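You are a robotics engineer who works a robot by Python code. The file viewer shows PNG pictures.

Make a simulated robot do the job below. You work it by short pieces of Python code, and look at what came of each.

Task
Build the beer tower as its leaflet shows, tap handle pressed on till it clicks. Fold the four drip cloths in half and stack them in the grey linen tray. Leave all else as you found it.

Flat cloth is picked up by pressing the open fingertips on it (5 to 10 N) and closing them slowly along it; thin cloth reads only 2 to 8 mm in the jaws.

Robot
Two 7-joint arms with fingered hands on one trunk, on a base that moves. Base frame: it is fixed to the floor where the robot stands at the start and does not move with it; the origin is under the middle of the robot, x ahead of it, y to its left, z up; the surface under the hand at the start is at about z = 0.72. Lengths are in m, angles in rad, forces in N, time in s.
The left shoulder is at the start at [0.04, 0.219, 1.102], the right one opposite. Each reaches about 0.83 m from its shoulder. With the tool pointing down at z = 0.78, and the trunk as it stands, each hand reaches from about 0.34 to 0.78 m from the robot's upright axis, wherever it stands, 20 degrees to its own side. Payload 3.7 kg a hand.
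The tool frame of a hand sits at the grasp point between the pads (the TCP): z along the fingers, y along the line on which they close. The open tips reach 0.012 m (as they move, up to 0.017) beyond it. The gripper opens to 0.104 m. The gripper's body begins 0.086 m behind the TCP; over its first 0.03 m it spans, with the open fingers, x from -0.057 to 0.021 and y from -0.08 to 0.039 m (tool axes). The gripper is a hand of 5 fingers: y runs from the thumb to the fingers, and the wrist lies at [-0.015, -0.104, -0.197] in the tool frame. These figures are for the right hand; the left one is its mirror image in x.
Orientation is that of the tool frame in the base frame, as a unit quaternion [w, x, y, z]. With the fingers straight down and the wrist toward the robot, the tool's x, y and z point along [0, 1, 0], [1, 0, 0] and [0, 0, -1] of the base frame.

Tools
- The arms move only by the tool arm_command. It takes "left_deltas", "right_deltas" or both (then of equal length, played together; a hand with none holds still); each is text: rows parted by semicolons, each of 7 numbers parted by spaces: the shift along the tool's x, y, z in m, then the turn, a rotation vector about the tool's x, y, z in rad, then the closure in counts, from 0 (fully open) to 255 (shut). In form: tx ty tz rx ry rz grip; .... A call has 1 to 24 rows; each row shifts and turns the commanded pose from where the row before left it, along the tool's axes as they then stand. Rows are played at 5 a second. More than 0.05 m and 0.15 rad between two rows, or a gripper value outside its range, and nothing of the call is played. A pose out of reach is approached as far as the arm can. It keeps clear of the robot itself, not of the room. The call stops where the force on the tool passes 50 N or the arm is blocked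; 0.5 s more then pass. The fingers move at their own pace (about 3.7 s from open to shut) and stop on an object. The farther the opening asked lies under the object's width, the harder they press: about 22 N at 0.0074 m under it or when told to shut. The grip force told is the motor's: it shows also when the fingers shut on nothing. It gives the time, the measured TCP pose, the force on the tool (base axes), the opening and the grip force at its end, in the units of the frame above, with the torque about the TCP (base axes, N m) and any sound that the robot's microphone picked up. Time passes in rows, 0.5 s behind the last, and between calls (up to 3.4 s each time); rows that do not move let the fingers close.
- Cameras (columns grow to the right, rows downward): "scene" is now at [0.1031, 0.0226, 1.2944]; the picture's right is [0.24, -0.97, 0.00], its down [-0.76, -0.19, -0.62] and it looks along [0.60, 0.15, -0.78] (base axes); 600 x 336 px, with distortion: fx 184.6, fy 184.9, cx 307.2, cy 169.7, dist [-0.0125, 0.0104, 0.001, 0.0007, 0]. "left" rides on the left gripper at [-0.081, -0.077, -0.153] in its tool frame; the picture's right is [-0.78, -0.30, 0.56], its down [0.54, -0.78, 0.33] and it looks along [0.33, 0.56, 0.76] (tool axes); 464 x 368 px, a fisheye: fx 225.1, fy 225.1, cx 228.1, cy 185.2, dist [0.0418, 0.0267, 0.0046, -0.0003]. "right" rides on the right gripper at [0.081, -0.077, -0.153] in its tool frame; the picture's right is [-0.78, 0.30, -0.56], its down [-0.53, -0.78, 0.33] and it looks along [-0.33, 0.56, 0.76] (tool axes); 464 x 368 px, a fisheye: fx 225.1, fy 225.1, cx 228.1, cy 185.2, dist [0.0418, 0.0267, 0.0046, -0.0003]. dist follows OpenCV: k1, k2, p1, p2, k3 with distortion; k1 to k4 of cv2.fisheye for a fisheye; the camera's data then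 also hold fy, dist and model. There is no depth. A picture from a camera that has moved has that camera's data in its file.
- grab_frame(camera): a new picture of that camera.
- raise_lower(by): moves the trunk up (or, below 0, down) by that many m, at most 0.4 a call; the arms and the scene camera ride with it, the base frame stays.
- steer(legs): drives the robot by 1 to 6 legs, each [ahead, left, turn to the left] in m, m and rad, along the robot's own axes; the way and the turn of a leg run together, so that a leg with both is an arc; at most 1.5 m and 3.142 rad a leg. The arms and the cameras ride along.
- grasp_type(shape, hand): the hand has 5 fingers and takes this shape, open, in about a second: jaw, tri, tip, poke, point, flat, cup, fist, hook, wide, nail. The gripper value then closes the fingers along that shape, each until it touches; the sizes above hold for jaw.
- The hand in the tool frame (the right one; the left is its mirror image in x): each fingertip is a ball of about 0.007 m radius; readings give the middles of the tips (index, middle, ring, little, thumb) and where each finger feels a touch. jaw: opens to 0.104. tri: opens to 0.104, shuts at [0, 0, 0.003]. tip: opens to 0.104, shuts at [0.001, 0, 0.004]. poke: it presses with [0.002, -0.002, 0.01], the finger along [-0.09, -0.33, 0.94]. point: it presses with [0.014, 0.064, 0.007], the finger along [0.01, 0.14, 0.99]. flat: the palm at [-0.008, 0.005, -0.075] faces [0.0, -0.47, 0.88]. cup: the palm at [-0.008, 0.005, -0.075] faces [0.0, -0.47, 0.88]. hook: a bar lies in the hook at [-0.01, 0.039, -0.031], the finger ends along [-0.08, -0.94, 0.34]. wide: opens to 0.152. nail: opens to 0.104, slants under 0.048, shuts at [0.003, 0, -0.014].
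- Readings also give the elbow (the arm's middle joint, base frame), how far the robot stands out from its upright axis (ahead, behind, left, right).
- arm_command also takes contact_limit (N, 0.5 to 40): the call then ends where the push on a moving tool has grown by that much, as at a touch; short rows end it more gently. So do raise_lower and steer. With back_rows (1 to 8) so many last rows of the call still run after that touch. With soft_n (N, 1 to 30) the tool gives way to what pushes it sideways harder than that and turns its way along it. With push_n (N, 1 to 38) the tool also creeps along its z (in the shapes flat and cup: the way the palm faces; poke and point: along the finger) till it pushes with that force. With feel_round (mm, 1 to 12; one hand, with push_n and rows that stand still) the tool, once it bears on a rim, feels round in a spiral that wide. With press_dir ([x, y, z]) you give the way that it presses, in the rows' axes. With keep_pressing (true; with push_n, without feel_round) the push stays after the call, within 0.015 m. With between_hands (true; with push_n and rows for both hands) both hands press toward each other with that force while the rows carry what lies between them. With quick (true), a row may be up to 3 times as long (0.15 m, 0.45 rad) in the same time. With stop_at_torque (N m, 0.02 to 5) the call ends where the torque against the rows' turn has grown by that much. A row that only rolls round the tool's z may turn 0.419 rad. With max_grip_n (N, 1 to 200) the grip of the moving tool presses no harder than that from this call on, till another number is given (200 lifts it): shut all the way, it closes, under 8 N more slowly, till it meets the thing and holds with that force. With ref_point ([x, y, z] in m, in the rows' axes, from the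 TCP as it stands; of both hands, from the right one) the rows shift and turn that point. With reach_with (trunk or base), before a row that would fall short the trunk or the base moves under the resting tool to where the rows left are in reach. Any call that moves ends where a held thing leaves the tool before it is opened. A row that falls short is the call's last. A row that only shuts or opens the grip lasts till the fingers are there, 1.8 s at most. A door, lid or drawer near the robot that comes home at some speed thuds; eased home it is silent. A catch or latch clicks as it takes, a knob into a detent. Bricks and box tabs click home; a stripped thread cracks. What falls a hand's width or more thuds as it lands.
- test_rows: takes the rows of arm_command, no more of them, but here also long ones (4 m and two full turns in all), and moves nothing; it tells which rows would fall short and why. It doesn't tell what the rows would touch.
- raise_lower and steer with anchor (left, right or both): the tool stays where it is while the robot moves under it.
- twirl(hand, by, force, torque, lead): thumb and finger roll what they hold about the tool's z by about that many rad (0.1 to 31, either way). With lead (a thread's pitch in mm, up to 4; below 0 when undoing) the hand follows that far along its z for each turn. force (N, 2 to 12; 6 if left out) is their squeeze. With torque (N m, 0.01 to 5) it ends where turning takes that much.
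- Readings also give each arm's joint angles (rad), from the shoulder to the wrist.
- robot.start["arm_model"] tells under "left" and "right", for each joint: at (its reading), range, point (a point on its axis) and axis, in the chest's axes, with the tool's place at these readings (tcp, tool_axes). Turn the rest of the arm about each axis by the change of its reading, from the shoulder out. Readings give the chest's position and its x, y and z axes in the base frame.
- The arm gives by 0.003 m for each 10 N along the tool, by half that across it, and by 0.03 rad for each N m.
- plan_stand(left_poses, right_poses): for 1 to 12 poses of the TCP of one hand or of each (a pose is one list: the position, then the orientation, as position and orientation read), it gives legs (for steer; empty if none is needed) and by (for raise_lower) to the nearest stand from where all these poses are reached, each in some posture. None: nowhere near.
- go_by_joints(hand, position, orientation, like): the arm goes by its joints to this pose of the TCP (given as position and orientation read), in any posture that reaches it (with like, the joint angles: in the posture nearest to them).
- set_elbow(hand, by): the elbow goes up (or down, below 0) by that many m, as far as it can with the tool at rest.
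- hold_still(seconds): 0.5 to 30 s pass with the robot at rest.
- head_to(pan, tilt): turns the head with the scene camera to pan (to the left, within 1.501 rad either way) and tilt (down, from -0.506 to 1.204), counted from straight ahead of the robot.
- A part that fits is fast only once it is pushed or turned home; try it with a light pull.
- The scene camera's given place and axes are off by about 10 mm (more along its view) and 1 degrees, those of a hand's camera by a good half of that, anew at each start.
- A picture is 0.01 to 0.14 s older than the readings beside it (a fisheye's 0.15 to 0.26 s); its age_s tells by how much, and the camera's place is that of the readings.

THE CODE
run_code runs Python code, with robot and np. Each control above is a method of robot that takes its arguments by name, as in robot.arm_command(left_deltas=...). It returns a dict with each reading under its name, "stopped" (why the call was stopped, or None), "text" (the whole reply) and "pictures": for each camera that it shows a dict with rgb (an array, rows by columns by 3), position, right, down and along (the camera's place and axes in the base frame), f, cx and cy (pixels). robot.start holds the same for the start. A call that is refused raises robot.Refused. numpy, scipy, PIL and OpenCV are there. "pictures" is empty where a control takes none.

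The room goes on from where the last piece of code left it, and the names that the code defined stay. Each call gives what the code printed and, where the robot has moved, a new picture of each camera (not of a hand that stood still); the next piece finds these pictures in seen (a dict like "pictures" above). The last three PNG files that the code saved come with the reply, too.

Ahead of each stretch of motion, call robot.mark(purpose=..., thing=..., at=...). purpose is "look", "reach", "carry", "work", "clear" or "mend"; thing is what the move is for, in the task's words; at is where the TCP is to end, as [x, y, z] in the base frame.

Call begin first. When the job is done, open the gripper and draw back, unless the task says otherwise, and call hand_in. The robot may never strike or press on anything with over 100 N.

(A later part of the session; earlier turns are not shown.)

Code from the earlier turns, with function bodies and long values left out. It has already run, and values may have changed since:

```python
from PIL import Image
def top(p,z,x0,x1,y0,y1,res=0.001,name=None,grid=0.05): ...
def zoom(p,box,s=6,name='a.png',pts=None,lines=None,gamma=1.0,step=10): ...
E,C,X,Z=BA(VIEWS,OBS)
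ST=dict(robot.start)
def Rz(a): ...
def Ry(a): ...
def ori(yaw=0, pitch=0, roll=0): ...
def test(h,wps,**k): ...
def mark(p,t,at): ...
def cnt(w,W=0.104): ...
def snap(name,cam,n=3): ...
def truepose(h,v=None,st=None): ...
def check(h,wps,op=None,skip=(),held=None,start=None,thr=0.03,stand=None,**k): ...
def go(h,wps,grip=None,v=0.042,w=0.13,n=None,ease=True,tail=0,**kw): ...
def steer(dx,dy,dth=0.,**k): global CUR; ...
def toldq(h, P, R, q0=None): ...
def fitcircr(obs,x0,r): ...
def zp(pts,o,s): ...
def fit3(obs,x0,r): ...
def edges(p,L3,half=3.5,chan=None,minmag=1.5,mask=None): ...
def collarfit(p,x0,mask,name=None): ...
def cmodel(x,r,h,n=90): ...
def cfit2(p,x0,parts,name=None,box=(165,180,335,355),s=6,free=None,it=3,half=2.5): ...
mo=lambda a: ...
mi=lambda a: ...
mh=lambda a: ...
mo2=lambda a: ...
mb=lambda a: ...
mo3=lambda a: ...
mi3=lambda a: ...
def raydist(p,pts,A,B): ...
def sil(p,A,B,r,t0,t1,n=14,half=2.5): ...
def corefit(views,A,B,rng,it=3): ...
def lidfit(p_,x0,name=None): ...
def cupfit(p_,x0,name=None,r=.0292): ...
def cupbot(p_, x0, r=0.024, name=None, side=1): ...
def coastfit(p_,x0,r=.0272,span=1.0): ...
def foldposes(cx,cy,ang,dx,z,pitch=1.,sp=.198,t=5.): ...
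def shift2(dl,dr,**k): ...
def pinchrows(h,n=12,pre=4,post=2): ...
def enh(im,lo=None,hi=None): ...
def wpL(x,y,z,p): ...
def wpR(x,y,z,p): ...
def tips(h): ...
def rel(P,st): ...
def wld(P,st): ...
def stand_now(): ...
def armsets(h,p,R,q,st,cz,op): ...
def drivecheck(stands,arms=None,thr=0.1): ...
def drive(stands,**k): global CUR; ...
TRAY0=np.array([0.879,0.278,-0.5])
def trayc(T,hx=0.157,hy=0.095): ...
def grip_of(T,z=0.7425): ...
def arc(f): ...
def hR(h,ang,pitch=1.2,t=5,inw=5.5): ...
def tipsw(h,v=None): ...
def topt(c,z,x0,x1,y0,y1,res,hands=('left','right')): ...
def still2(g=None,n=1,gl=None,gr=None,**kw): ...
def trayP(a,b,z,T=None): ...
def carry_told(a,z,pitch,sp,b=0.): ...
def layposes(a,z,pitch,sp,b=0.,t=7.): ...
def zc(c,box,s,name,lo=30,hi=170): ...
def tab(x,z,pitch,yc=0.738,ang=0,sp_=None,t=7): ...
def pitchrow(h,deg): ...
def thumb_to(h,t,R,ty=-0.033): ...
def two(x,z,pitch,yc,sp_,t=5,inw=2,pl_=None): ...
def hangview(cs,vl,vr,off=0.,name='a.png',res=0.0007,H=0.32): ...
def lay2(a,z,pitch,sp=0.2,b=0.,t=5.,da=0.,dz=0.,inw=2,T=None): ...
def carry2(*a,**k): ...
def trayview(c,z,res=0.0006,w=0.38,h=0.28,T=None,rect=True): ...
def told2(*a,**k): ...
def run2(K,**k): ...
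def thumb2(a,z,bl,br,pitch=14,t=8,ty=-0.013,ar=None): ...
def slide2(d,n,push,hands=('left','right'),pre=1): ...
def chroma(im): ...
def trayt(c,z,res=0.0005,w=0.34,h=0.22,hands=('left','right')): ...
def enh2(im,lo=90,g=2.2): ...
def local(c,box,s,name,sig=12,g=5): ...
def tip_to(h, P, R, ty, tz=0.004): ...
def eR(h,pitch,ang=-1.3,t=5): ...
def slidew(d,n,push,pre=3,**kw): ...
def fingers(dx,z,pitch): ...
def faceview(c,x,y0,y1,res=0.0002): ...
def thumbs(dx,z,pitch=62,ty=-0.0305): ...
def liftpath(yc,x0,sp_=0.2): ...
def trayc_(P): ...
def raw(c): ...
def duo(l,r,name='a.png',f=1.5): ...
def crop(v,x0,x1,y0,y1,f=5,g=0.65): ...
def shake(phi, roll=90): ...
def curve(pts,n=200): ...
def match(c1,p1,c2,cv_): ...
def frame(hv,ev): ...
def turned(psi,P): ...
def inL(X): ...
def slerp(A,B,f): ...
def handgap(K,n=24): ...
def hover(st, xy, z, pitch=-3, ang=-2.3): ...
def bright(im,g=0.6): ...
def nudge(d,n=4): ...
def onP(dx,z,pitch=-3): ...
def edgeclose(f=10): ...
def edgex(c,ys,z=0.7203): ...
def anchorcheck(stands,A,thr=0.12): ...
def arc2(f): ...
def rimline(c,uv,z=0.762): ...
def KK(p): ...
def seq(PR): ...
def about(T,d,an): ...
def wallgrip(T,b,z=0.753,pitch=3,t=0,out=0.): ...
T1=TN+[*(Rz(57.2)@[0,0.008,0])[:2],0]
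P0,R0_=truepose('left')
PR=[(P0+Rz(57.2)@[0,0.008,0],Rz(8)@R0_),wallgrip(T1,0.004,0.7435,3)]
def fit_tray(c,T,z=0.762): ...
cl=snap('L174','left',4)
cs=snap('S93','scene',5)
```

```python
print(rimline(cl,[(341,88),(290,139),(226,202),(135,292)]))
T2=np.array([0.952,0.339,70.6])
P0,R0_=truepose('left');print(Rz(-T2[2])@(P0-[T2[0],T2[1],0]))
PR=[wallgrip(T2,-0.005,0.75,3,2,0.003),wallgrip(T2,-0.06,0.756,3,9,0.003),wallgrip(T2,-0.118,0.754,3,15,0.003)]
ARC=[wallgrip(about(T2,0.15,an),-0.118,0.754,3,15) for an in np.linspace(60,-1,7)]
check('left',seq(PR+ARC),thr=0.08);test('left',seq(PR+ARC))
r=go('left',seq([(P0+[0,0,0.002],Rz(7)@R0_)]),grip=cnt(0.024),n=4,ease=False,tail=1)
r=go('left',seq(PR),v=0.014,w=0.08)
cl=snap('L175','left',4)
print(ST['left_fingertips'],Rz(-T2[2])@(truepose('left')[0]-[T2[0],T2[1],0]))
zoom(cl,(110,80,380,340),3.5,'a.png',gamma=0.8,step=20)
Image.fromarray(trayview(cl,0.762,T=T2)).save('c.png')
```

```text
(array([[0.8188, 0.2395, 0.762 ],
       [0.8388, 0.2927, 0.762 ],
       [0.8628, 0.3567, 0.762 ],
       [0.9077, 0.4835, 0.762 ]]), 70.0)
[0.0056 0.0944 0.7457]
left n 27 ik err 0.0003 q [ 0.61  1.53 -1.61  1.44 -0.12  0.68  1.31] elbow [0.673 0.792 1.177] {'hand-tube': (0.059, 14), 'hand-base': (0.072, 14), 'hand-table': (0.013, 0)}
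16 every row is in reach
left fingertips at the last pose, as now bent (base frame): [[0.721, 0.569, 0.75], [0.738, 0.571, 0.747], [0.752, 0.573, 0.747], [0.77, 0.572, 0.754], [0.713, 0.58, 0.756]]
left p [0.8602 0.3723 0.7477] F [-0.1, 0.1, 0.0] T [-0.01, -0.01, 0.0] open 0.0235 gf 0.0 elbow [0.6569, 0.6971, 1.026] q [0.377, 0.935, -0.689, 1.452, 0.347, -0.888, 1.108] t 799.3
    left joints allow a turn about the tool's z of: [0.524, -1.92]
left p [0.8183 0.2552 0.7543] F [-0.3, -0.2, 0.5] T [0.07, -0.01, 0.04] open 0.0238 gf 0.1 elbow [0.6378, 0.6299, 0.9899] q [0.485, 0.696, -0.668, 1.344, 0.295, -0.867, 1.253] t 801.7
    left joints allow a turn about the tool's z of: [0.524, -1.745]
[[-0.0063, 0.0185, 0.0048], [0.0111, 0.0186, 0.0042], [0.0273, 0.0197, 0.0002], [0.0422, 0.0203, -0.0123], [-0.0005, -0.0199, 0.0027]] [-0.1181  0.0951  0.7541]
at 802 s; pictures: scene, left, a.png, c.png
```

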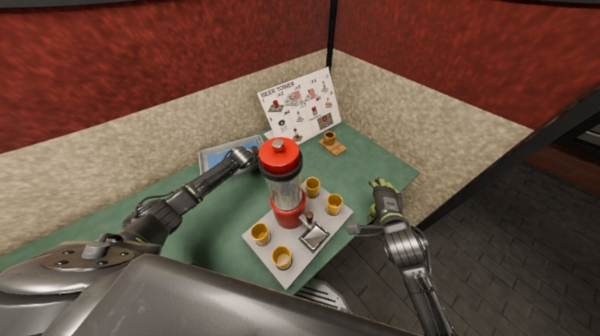

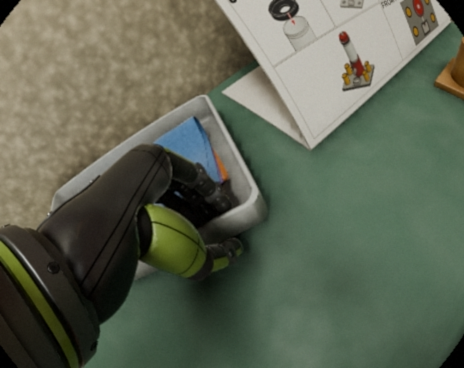

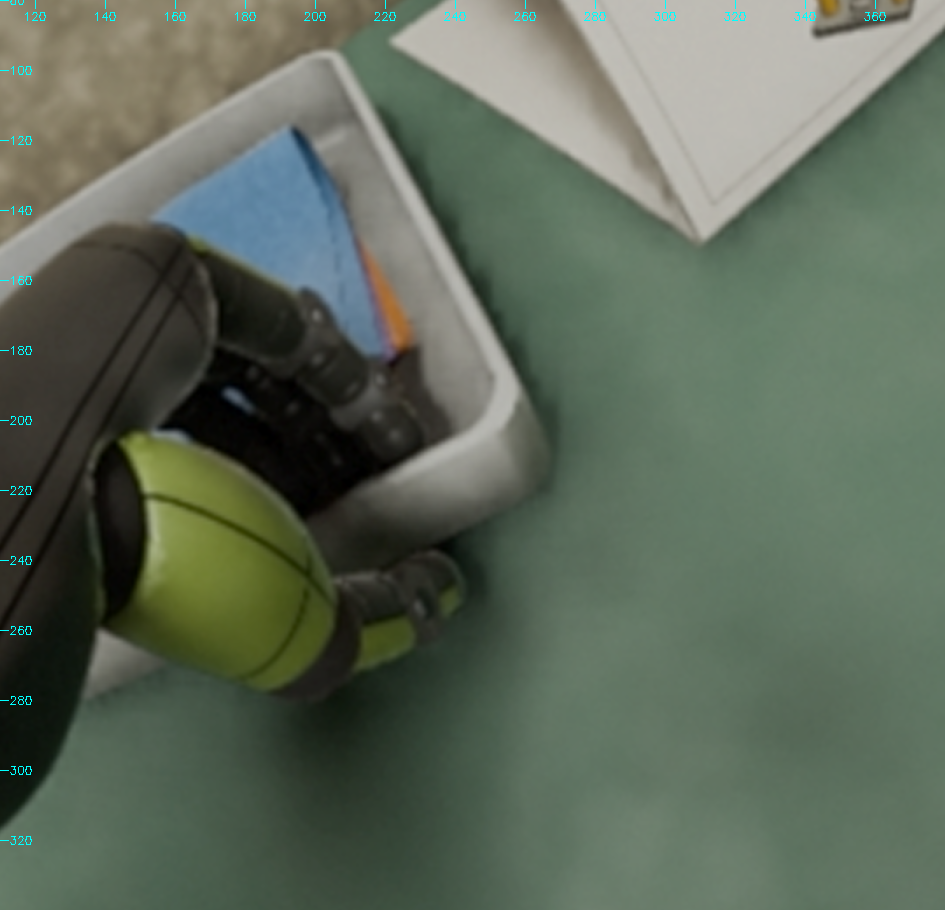

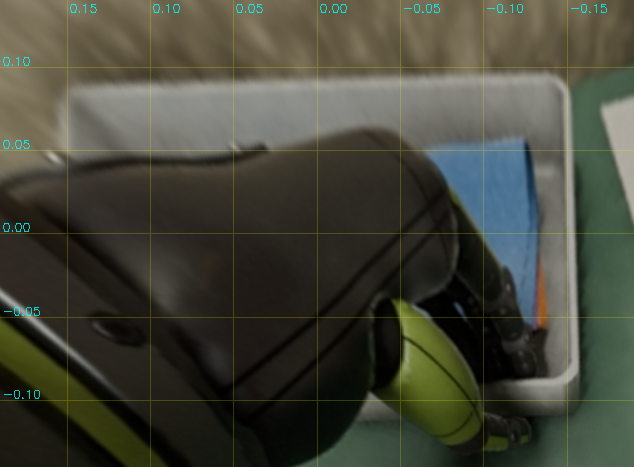

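```python
T2=np.array([0.952,0.339,71.2])
r=go('left',seq([wallgrip(T2,-0.118,0.753,3,15)]),grip=255,n=4,ease=False,tail=3,max_grip_n=22)
print(ST['left_fingertips'])
D_=0.18
ARC=[wallgrip(about(T2,D_,an),-0.118,0.753,3,15) for an in (63,55,46)]
check('left',seq(ARC+[wallgrip(about(T2,D_,an),-0.118,0.753,3,15) for an in (35,24,12,0)]),thr=0.08)
mark('mend','linen tray: turn it by its right end',wallgrip(about(T2,D_,0),-0.118)[0])
r=go('left',seq(ARC),v=0.014,w=0.06,tail=1)
cl=snap('L176','left',4);cs=snap('S94','scene',4)
print(ST['left_fingertips'])
Image.fromarray(np.hstack([trayview(c,0.762,T=about(T2,D_,46)) for c in (cl,cs)])).save('c.png')
```

```text
left p [0.8223 0.2536 0.7527] F [1.0, -0.1, 0.8] T [0.03, 0.02, -0.16] open 0.0 gf 21.9 elbow [0.6371, 0.627, 0.9891] q [0.49, 0.686, -0.667, 1.323, 0.284, -0.852, 1.253] t 804.0
    left_mean force: [1.65, -0.12, 0.87]
    left_touch: [[-0.0071, 0.0008, 0.0048], [0.0119, 0.0016, 0.0038], [0.0269, -0.0001, -0.0003], [0.0428, 0.0005, -0.0118], [-0.0006, -0.0035, 0.0029]]
    right_mean force: [-0.31, 0.3, -0.28]
    left joints allow a turn about the tool's z of: [0.524, -1.571]
[[-0.0068, 0.0059, 0.004], [0.0116, 0.0055, 0.003], [0.0273, 0.0046, 0.0013], [0.0429, 0.0051, -0.0123], [-0.0012, -0.0093, 0.0027]]
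left n 20 ik err 0.0 q [ 0.32  1.58 -1.42  1.52  0.04  0.65  1.15] elbow [0.668 0.801 1.192] {'hand-tube': (0.051, 6), 'hand-base': (0.066, 6), 'hand-table': (0.016, 0)}
left p [0.7303 0.3549 0.7523] F [1.4, -2.4, 0.4] T [-0.06, -0.02, -0.04] open 0.0 gf 22.0 elbow [0.6511, 0.75, 1.0479] q [0.159, 1.08, -0.71, 1.752, 0.445, -0.557, 1.136] t 806.7
    left_touch: [[-0.006, 0.0018, 0.0042], [0.0113, 0.0011, 0.004], [0.0272, -0.0016, -0.0005], [0.0424, -0.002, -0.013], [-0.0009, -0.0037, 0.0028]]
    left joints allow a turn about the tool's z of: [0.349, -2.793]
[[-0.0073, 0.0057, 0.0044], [0.0105, 0.0065, 0.0036], [0.0273, 0.0039, -0.0005], [0.0414, 0.003, -0.0131], [-0.0009, -0.0079, 0.0017]]
at 807 s; pictures: scene, left, c.png
```

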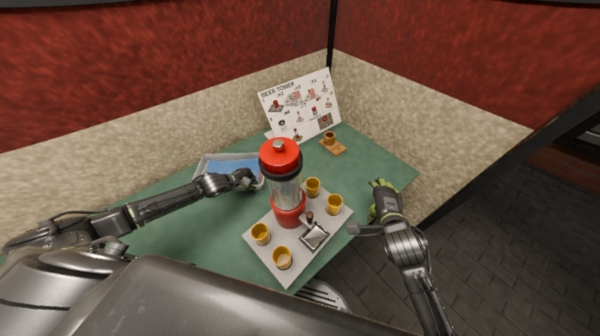

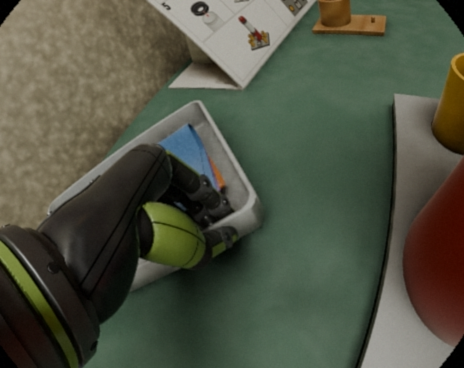

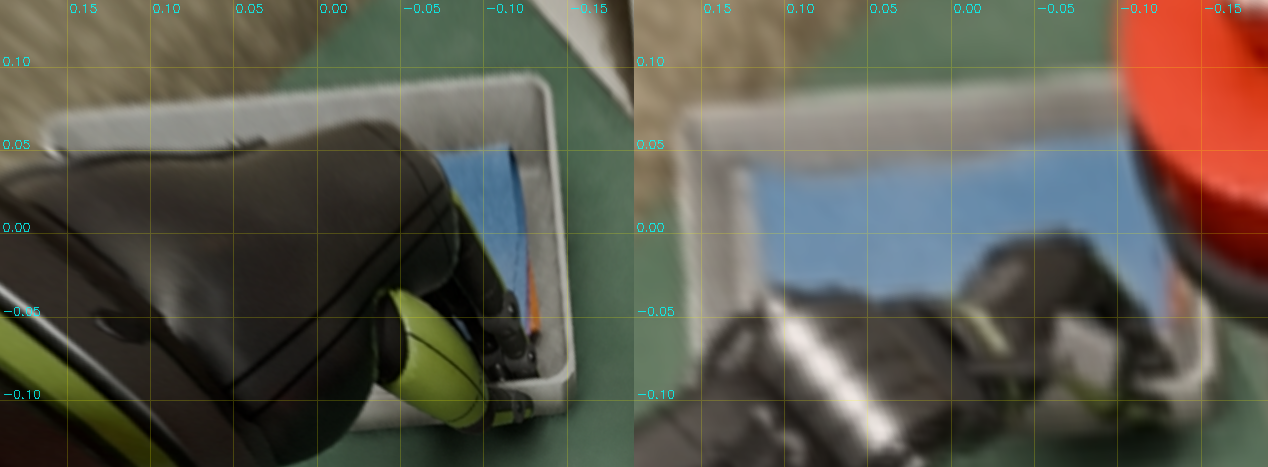

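```python
Gp=truepose('left')[0];T3=np.array([*(Gp-Rz(51)@[-0.118,0.092,0])[:2],51.]);print(T3)
def about2(T,b,a,an):
    v=np.array([b,-a,0]);ic=np.array([T[0],T[1],0])+Rz(T[2])@v;c_=ic-Rz(an)@v;return np.array([c_[0],c_[1],an])
ARC=[]
for an,lead in((42,4),(32,3),(21,2),(10,1),(0,0)):
    T_=about2(T3,0.179,0.084,an);P_,R_=wallgrip(T_,-0.118,0.753,3,15);ARC.append((P_,Rz(-lead)@R_));cc=trayc(T_,0.157,0.093);print(T_.round(3),cc[:,0].min().round(3),cc[:,0].max().round(3))
W=seq(ARC);check('left',W,thr=0.08);test('left',W,v=0.016,w=0.06)
mark('mend','linen tray: turn it by its right end',ARC[-1][0])
r=go('left',W,v=0.016,w=0.06,tail=1)
cl=snap('L177','left',4);cs=snap('S95','scene',4)
print(ST['left_fingertips'])
Image.fromarray(np.hstack([trayview(c,0.762,T=T_) for c in (cl,cs)])).save('c.png')
```

```text
[ 0.8824  0.3908 51.    ]
[ 0.871  0.42  42.   ] 0.692 1.05
[ 0.864  0.453 32.   ] 0.682 1.046
[ 0.863  0.491 21.   ] 0.683 1.043
[ 0.869  0.529 10.   ] 0.699 1.04
[0.881 0.561 0.   ] 0.724 1.038
left n 16 ik err 0.0 q [ 0.07  1.54 -1.19  1.22  0.04  0.9   1.14] elbow [0.668 0.8   1.177] {'hand-tube': (0.055, 0), 'hand-base': (0.068, 0), 'hand-table': (0.017, 16)}
21 every row is in reach
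left fingertips at the last pose, as now bent (base frame): [[0.748, 0.648, 0.749], [0.766, 0.647, 0.745], [0.784, 0.649, 0.744], [0.801, 0.65, 0.753], [0.755, 0.662, 0.75]]
left p [0.7563 0.6548 0.7527] F [-1.9, -2.4, -0.9] T [-0.08, 0.05, -0.07] open 0.0 gf 22.1 elbow [0.6691, 0.8002, 1.1799] q [0.119, 1.548, -1.241, 1.236, 0.037, 0.902, 1.133] t 811.5
    left_touch: [[-0.0034, 0.0019, 0.004], [0.0113, 0.0004, 0.0028], [0.0275, -0.0002, -0.0007], [0.0428, -0.0011, -0.0124], [-0.0002, -0.0034, 0.0027]]
    left joints allow a turn about the tool's z of: [5.76, -0.873]
[[-0.002, 0.0062, 0.0042], [0.011, 0.0062, 0.0032], [0.0278, 0.0055, 0.0], [0.0436, 0.0033, -0.0118], [-0.0002, -0.0082, 0.0022]]
at 812 s; pictures: scene, left, c.png
```

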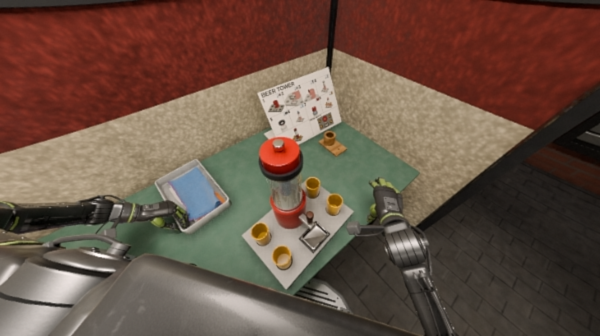

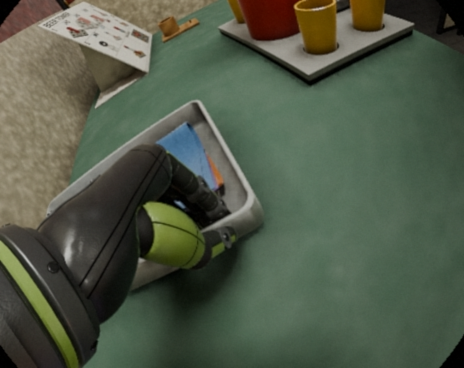

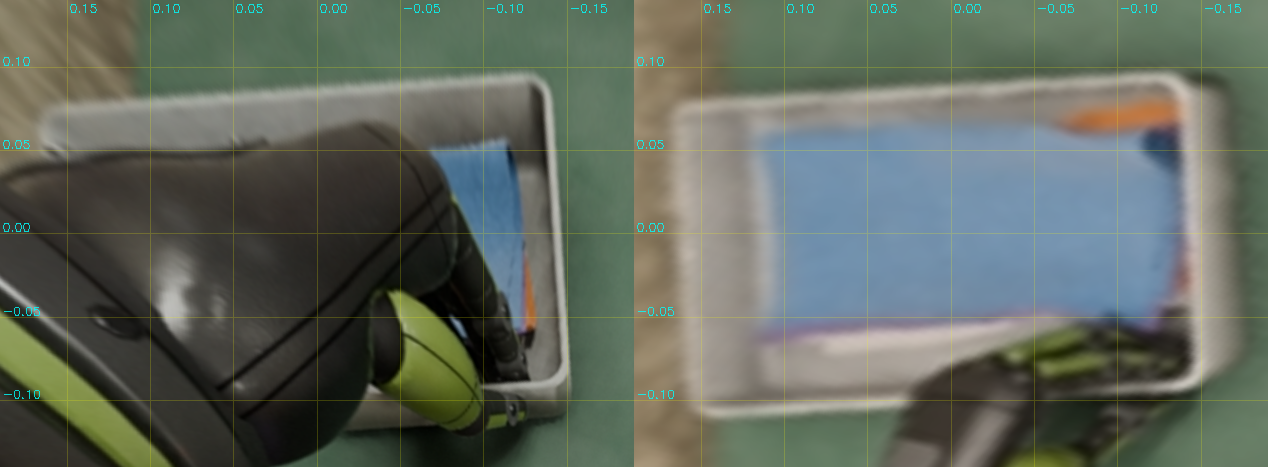

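```python
T4=np.array([0.8895,0.5675,3.6])
P0,R0_=truepose('left');print(Rz(-T4[2])@(P0-[T4[0],T4[1],0]))
PR=[wallgrip(T4,-0.11,0.756,3,13,0.004),wallgrip(T4,-0.05,0.756,3,7,0.004),wallgrip(T4,0.025,0.749,3,0,0.003)]
TE=np.array([0.879,0.282,-0.5])
PUSH=[wallgrip(T4*(1-f)+TE*f,0.025,0.748,3,0) for f in (0.33,0.66,1)]
check('left',seq(PR+PUSH),thr=0.08);test('left',seq(PR+PUSH))
mark('mend','linen tray: take it by the middle of its wall',PR[-1][0])
r=go('left',seq([(P0+[0,0.002,0.001],Rz(2)@R0_)]),grip=cnt(0.024),n=4,ease=False,tail=1)
r=go('left',seq(PR),v=0.016,w=0.08)
cl=snap('L178','left',4);cs=snap('S96','scene',4)
print(ST['left_fingertips'],Rz(-T4[2])@(truepose('left')[0]-[T4[0],T4[1],0]))
Image.fromarray(np.hstack([trayview(c,0.762,T=T4) for c in (cl,cs)])).save('c.png')
```

```text
[-0.1202  0.0944  0.7542]
left n 23 ik err 0.0 q [ 0.9   0.87 -1.28  0.57 -0.8   0.85  1.68] elbow [0.693 0.616 1.073] {'hand-table': (0.015, 14)}
14 every row is in reach
left fingertips at the last pose, as now bent (base frame): [[0.897, 0.367, 0.739], [0.911, 0.366, 0.74], [0.927, 0.367, 0.743], [0.944, 0.369, 0.755], [0.901, 0.381, 0.741]]
left p [0.7571 0.6562 0.7532] F [-0.6, -0.4, -1.3] T [-0.06, 0.0, 0.05] open 0.0245 gf 0.0 elbow [0.6679, 0.8009, 1.184] q [0.108, 1.562, -1.25, 1.255, 0.082, 0.874, 1.124] t 813.4
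    left joints allow a turn about the tool's z of: [5.934, -0.873]
left p [0.902  0.662  0.7445] F [-0.5, -0.1, -1.5] T [-0.11, -0.04, 0.08] open 0.0245 gf 0.0 elbow [0.674, 0.7631, 1.1092] q [0.344, 1.295, -1.155, 0.621, -0.194, 1.047, 1.171] t 816.1
    left joints allow a turn about the tool's z of: [0.175, -0.873]
[[-0.0063, 0.0188, 0.0041], [0.0109, 0.0192, 0.003], [0.0266, 0.0204, 0.0], [0.0419, 0.0212, -0.0117], [-0.0002, -0.0205, 0.0027]] [0.0247 0.0943 0.7476]
at 816 s; pictures: scene, left, c.png
```

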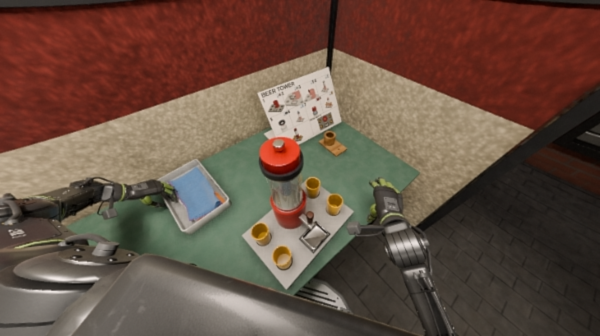

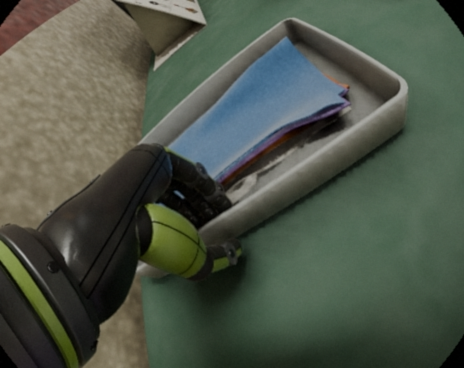

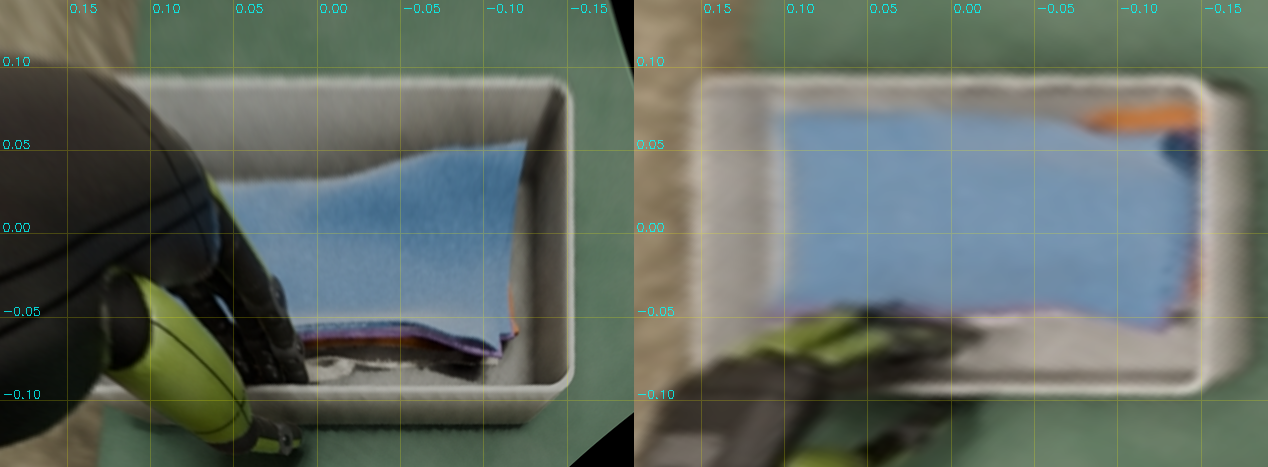

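```python
r=go('left',seq([wallgrip(T4,0.025,0.748,3,0)]),grip=255,n=4,ease=False,tail=3,max_grip_n=22)
def pushpose(f): return wallgrip(T4*(1-f)+TE*f,0.025,0.748,3,-4*f)
mark('carry','linen tray: push it back to its place',pushpose(1)[0])
r=go('left',seq([pushpose(0.25),pushpose(0.5)]),v=0.014,w=0.06,tail=1)
cl=snap('L179','left',4);cs=snap('S97','scene',4)
print(ST['left_fingertips'])
Image.fromarray(np.hstack([trayview(c,0.762,T=(T4+TE)/2) for c in (cl,cs)])).save('c.png')
```

```text
left p [0.9023 0.6598 0.745 ] F [-1.9, 0.4, -1.5] T [-0.09, 0.04, -0.15] open 0.0005 gf 22.2 elbow [0.6751, 0.7599, 1.106] q [0.363, 1.281, -1.159, 0.593, -0.209, 1.073, 1.173] t 818.0
    left_mean force: [-0.74, -0.04, -1.25]
    left_touch: [[-0.0017, 0.0001, 0.0028], [0.009, 0.0, 0.0028], [0.0273, 0.0, -0.0002], [0.0425, 0.0003, -0.013], [0.0002, -0.0061, 0.0037]]
    right_mean force: [-0.42, 0.16, -0.34]
    left joints allow a turn about the tool's z of: [0.175, -0.873]
left p [0.9011 0.5174 0.7449] F [-0.3, 0.0, -1.8] T [-0.12, -0.04, 0.09] open 0.0005 gf 21.7 elbow [0.6879, 0.731, 1.108] q [0.618, 1.232, -1.23, 0.89, -0.515, 0.752, 1.475] t 821.9
    left_touch: [[-0.0098, 0.0016, 0.0037], [0.01, -0.0007, 0.0019], [0.027, -0.0022, 0.0001], [0.0395, -0.0027, -0.0126], [-0.001, -0.0051, 0.0033]]
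    left joints allow a turn about the tool's z of: [0.349, -0.524]
[[-0.0086, 0.005, 0.0039], [0.01, 0.0038, 0.0031], [0.0265, 0.0029, 0.0], [0.0408, 0.003, -0.0127], [-0.0006, -0.0088, 0.0028]]
at 822 s; pictures: scene, left, c.png
```

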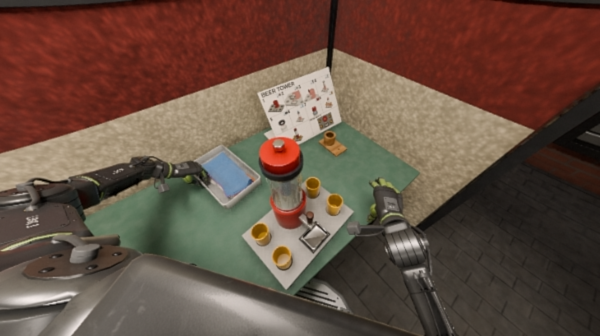

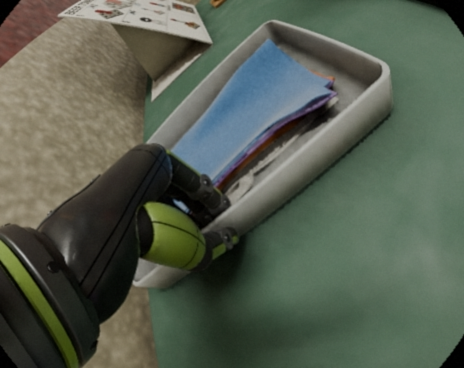

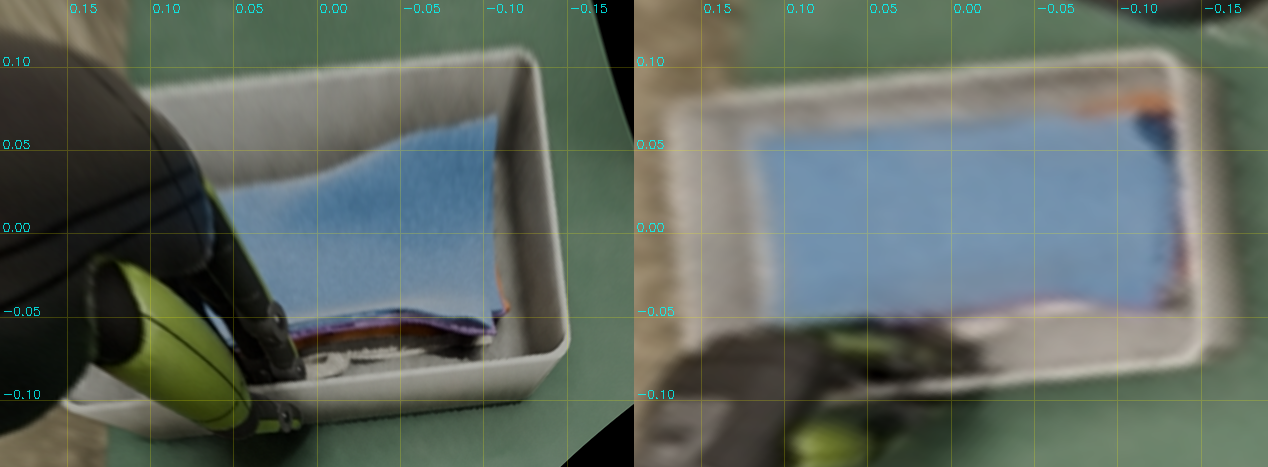

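```python
print(rimline(cl,[(375,80),(310,140),(240,197)]))
T5=np.array([0.895,0.427,7.8])
def simpush(T,b,goal,rho=0.17,n=100):
    T=np.array(T,float);p=T[:2]+(Rz(T[2])@[b,0.095,0])[:2];dp=(np.array(goal)-p)/n
    for i in range(n):
        r_=(Rz(T[2])@[b,0.095,0])[:2];k=np.array([-r_[1],r_[0]]);v=np.linalg.solve(np.eye(2)+np.outer(k,k)/rho**2,dp)
        T[:2]+=v;T[2]+=np.degrees(k@v/rho**2)
    return T.round(4)
for b in(0.025,0.035,0.045):
    goal=TE[:2]+(Rz(TE[2])@[b,0.095,0])[:2];print(b,goal.round(4),simpush(T5,b,goal),simpush(T5,b,goal,0.13))
print(Rz(-T5[2])@(truepose('left')[0]-[T5[0],T5[1],0]))
```

```text
(array([[0.7475, 0.4925, 0.762 ],
       [0.8129, 0.5035, 0.762 ],
       [0.8789, 0.5109, 0.762 ]]), 8.0)
0.025 [0.9048 0.3768] [0.8882 0.28   5.0045] [0.8854 0.2805 3.362 ]
0.035 [0.9148 0.3767] [0.8838 0.2803 2.3844] [ 0.8786  0.2821 -0.7174]
0.045 [0.9248 0.3766] [ 0.8796  0.2817 -0.1587] [ 0.8724  0.2855 -4.5556]
[0.0248 0.0886 0.7481]
at 822 s; pictures: none, as the robot has not moved
```

```python
P0,R0_=truepose('left')
a0=wallgrip(T5,0.044,0.749,3,-3,-0.004);a1=(np.array([0.924,0.3676,0.749]),ori(-90.5,3)@Ry(8))
am=((a0[0]+a1[0])/2,slerp(a0[1],a1[1],0.5))
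W=seq([a0,am,a1]);check('left',W,thr=0.08);test('left',W,v=0.012)
mark('carry','linen tray: push it back to its place',a1[0])
r=go('left',seq([(P0+[0,0,0.001],Rz(4)@R0_)]),grip=cnt(0.015),n=3,ease=False,tail=1)
r=go('left',seq([a0]),v=0.008)
r=go('left',seq([am,a1]),v=0.013,tail=1)
cl=snap('L180','left',4);cs=snap('S98','scene',4)
print(ST['left_fingertips'],truepose('left')[0])
Image.fromarray(np.hstack([trayview(c,0.762,T=TRAY0) for c in (cl,cs)])).save('c.png')
```

```text
left n 9 ik err 0.0 q [ 0.9   0.91 -1.32  0.67 -0.82  0.69  1.66] elbow [0.696 0.625 1.078] {'hand-table': (0.016, 0)}
16 every row is in reach
left fingertips at the last pose, as now bent (base frame): [[0.91, 0.361, 0.742], [0.928, 0.362, 0.745], [0.945, 0.362, 0.75], [0.957, 0.363, 0.765], [0.918, 0.375, 0.744]]
left p [0.9009 0.5165 0.7462] F [-0.3, -0.1, -1.1] T [-0.08, -0.02, 0.05] open 0.016 gf 0.1 elbow [0.687, 0.737, 1.1128] q [0.609, 1.253, -1.239, 0.942, -0.508, 0.682, 1.538] t 823.7
    left joints allow a turn about the tool's z of: [0.524, -0.524]
left p [0.9209 0.518  0.7454] F [-0.4, -0.2, -1.3] T [-0.09, -0.05, 0.06] open 0.016 gf 0.1 elbow [0.6878, 0.7259, 1.1049] q [0.634, 1.215, -1.232, 0.846, -0.517, 0.702, 1.532] t 824.8
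    left joints allow a turn about the tool's z of: [0.349, -0.524]
left p [0.9197 0.3674 0.7464] F [0.2, 2.3, -0.5] T [-0.07, -0.02, 0.04] open 0.0143 gf 0.1 elbow [0.697, 0.627, 1.081] q [0.915, 0.92, -1.354, 0.686, -0.791, 0.67, 1.662] t 828.3
    left_touch: [-, -, -, -, [-0.0004, -0.0103, 0.0042]]
    left joints allow a turn about the tool's z of: [0.175, -0.349]
[[-0.0059, 0.0151, 0.004], [0.0111, 0.0152, 0.0036], [0.0276, 0.0152, -0.0001], [0.0421, 0.0169, -0.0118], [-0.0004, -0.0164, 0.0029]] [0.9254 0.3683 0.7493]
at 828 s; pictures: scene, left, c.png
```

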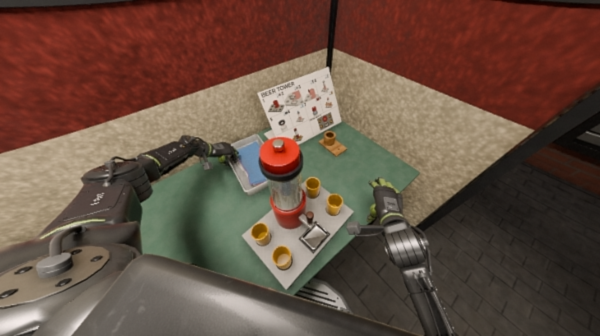

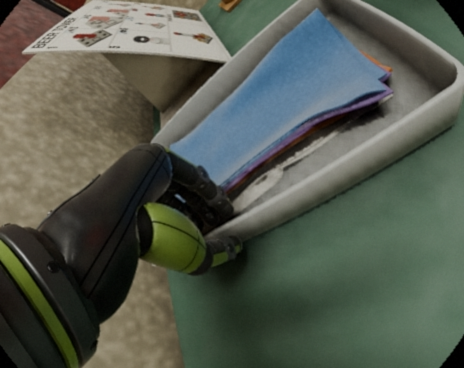

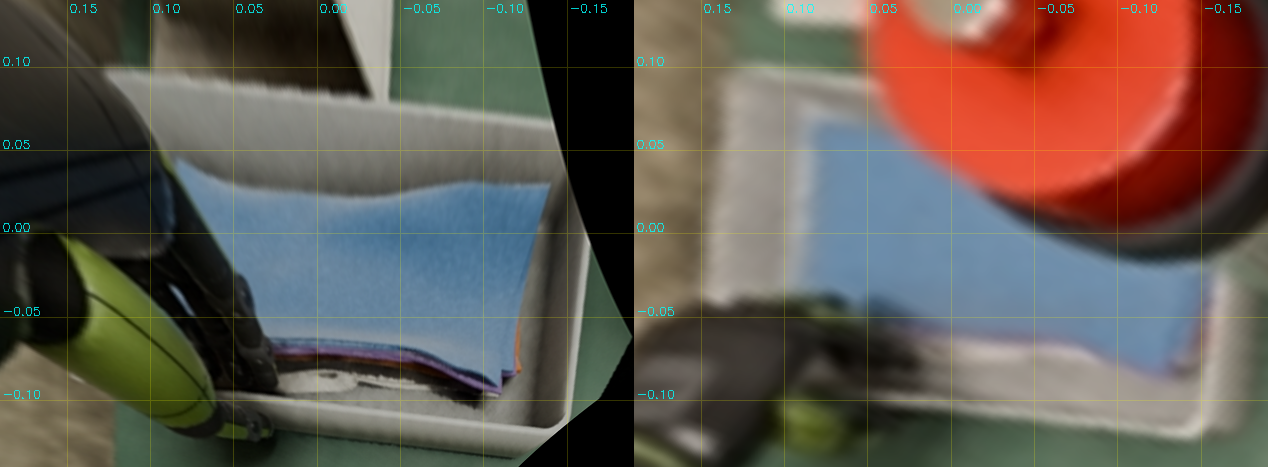

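```python
P0,R0_=truepose('left')
W=seq([(P0+[0,0.003,0.006],R0_),(P0+[-0.002,0.004,0.05],R0_)])
W2=seq([(np.array([0.87,0.43,0.86]),ori(-78,8)),(np.array([0.77,0.58,0.91]),ori(-52,15))])
check('left',W+W2,thr=0.1);test('left',W+W2)
mark('clear','linen tray',(0.77,0.58,0.91))
r=go('left',W,v=0.012)
r=go('left',W2,grip=0,v=0.03,w=0.09,tail=3)
cl=snap('L181','left',6);cs=snap('S99','scene',8);cr=snap('R154','right',6)
Image.fromarray(np.hstack([trayview(c,0.755,T=TRAY0) for c in (cl,cs)])).save('c.png')
zoom(cs,(190,55,430,300),4.2,'a.png',gamma=0.85,step=20)
duo('L181','R154','b.png')
```

```text
left n 17 ik err 0.0 q [ 1.08  2.09 -1.84  2.17 -0.47 -0.13  1.94] elbow [0.566 0.893 1.266] {'hand-table': (0.017, 0)}
10 every row is in reach
left fingertips at the last pose, as now bent (base frame): [[0.767, 0.562, 0.907], [0.78, 0.573, 0.907], [0.792, 0.583, 0.911], [0.804, 0.593, 0.922], [0.753, 0.59, 0.9]]
left p [0.9175 0.3717 0.7958] F [-0.3, 0.0, -1.6] T [-0.14, -0.03, 0.05] open 0.015 gf 0.0 elbow [0.7068, 0.6601, 1.116] q [1.011, 1.066, -1.433, 0.923, -0.887, 0.642, 1.852] t 830.0
    left joints allow a turn about the tool's z of: [0.349, -0.349]
left p [0.7628 0.5792 0.9065] F [0.2, 0.2, -0.9] T [-0.1, -0.01, -0.02] open 0.0963 gf 0.3 elbow [0.6031, 0.8459, 1.3191] q [0.525, 2.061, -1.517, 2.171, -1.164, -0.354, 2.779] t 834.1
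    left_mean force: [0.05, 0.26, -0.49]
    right_mean force: [-0.28, 0.37, -0.2]
    left joints allow a turn about the tool's z of: [0.0, -2.269]
at 837 s; pictures: scene, left, c.png, a.png, b.png
```

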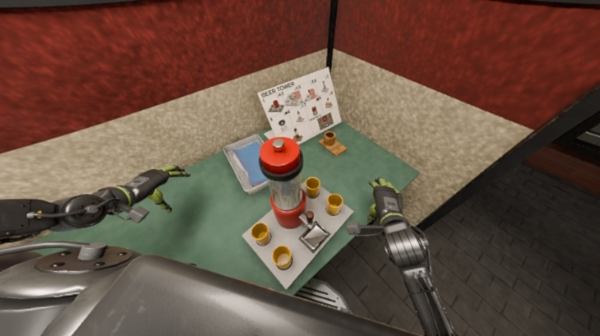

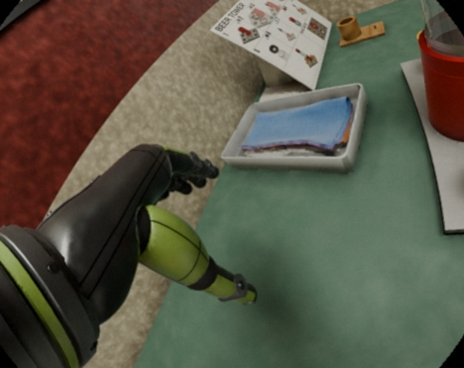

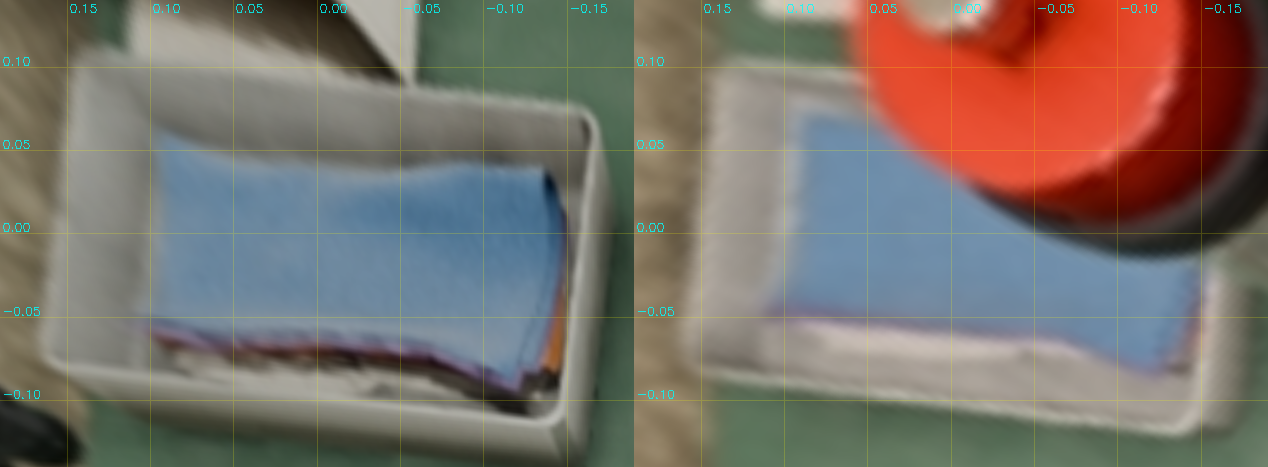

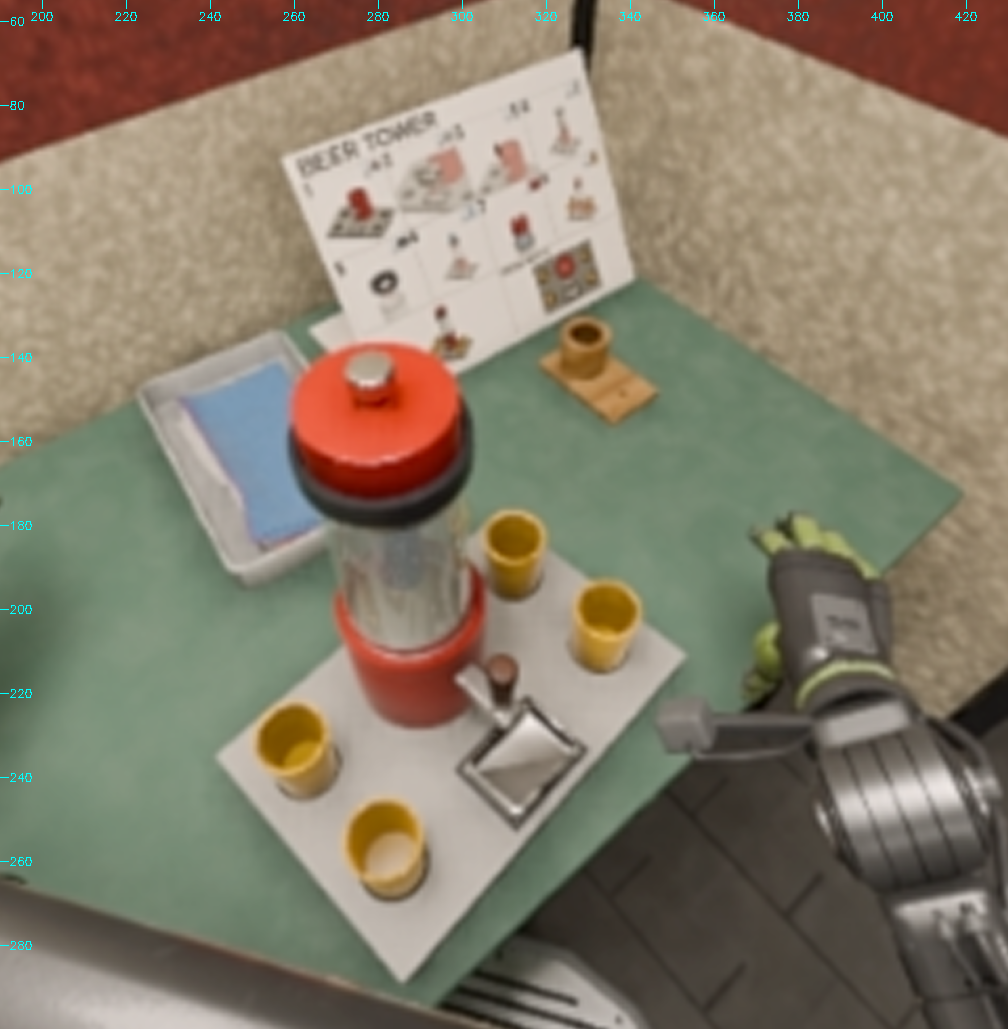

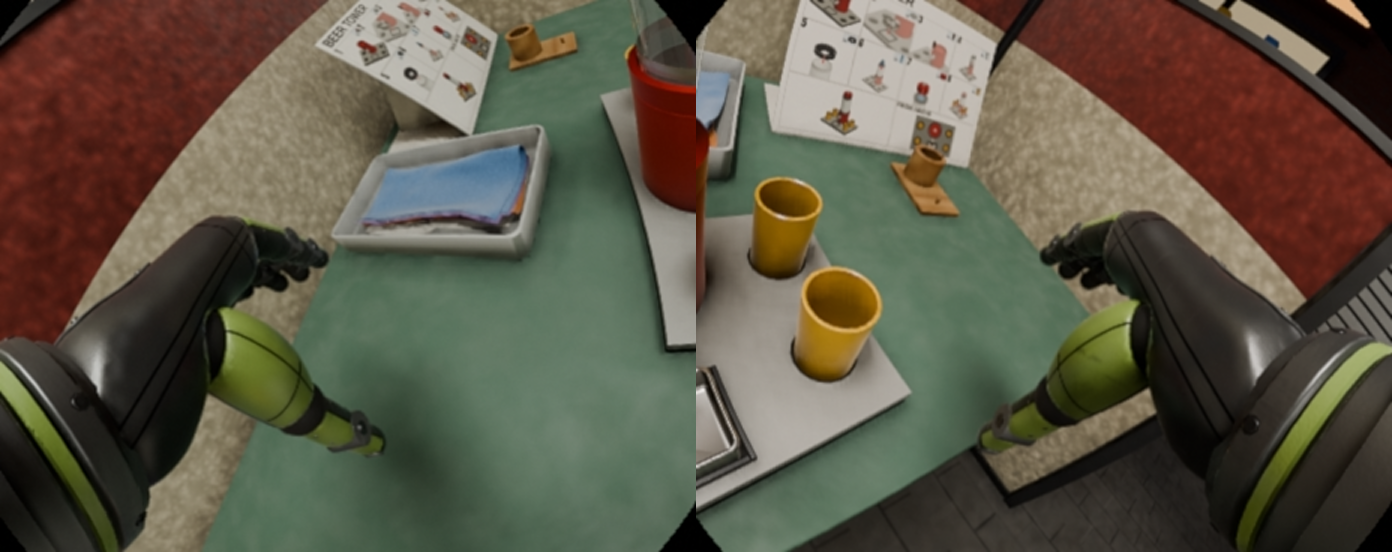

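```python
zoom(cl,(205,65,385,190),7,'a.png',gamma=0.75,step=20)
a=zoom(C['S91'],(235,125,365,295),5,None,gamma=0.85,step=20);b=zoom(cs,(235,125,365,295),5,None,gamma=0.85,step=20)
Image.fromarray(np.hstack([a,b])).save('b.png')
print(rimline(cl,[(228,157),(285,158),(340,158)],0.762),ST['left_opening'],ST['right_opening'])
```

```text
(array([[1.0037, 0.3647, 0.762 ],
       [0.844 , 0.3884, 0.762 ],
       [0.7395, 0.4002, 0.762 ]]), 172.4) 0.0963 0.1013
at 837 s; pictures: a.png, b.png
```

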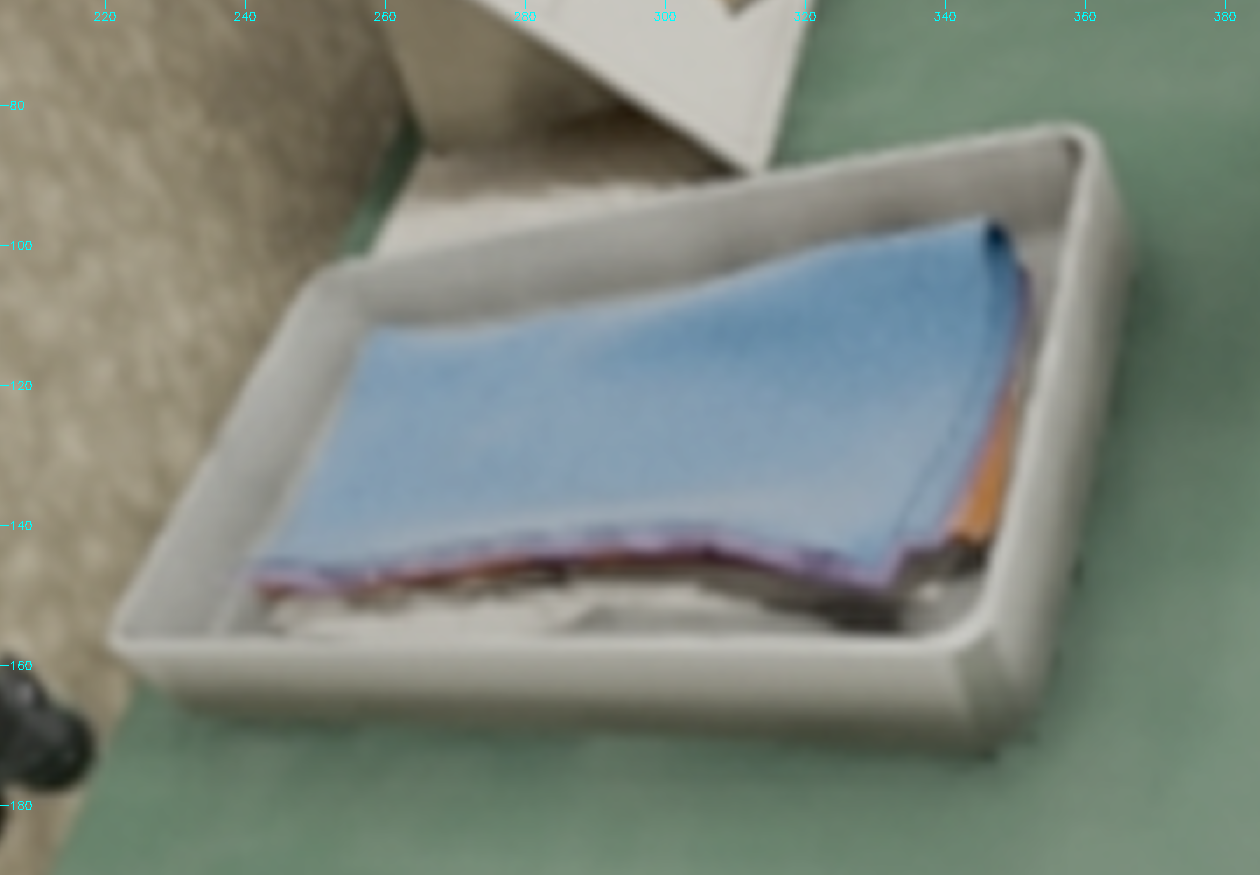

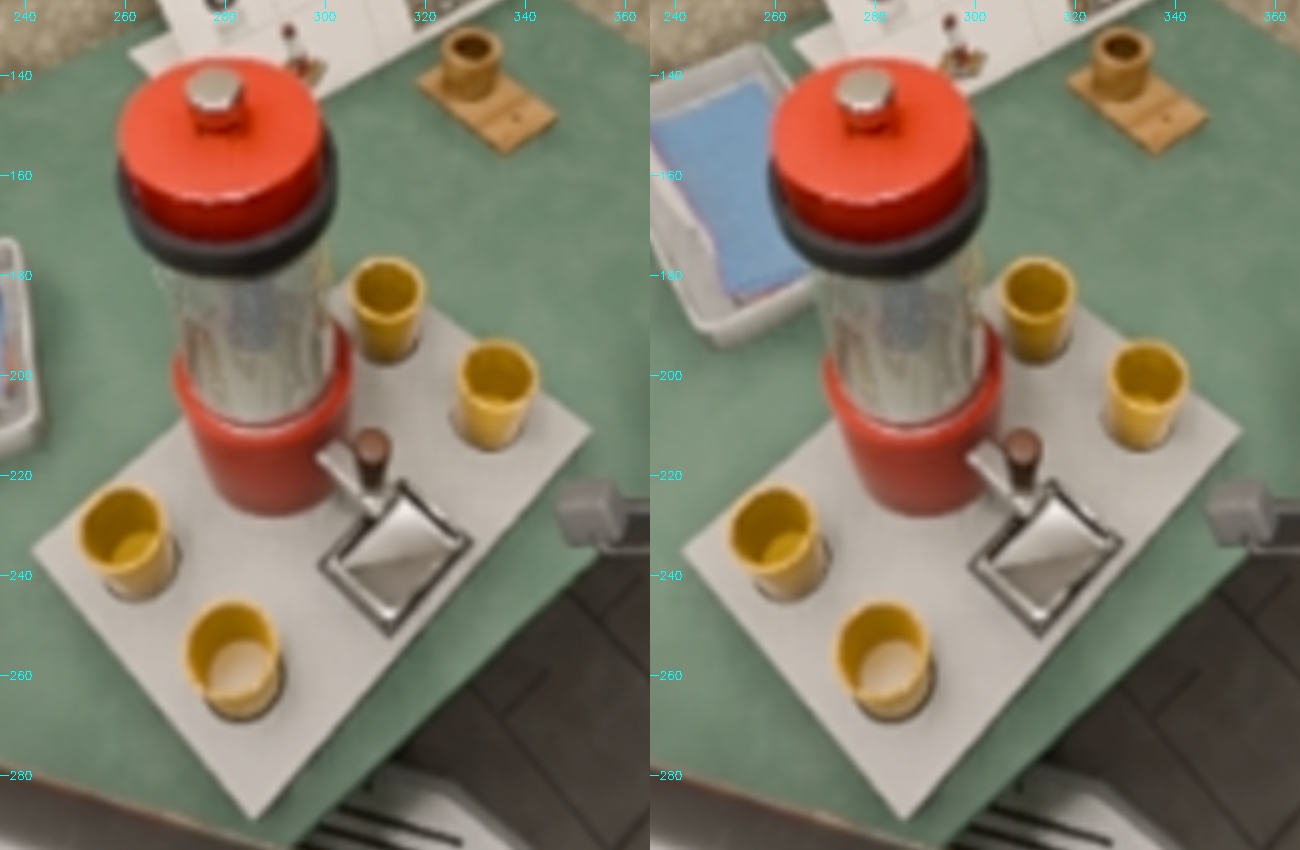

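Request:
hand_in()

```text
Handed in.
```

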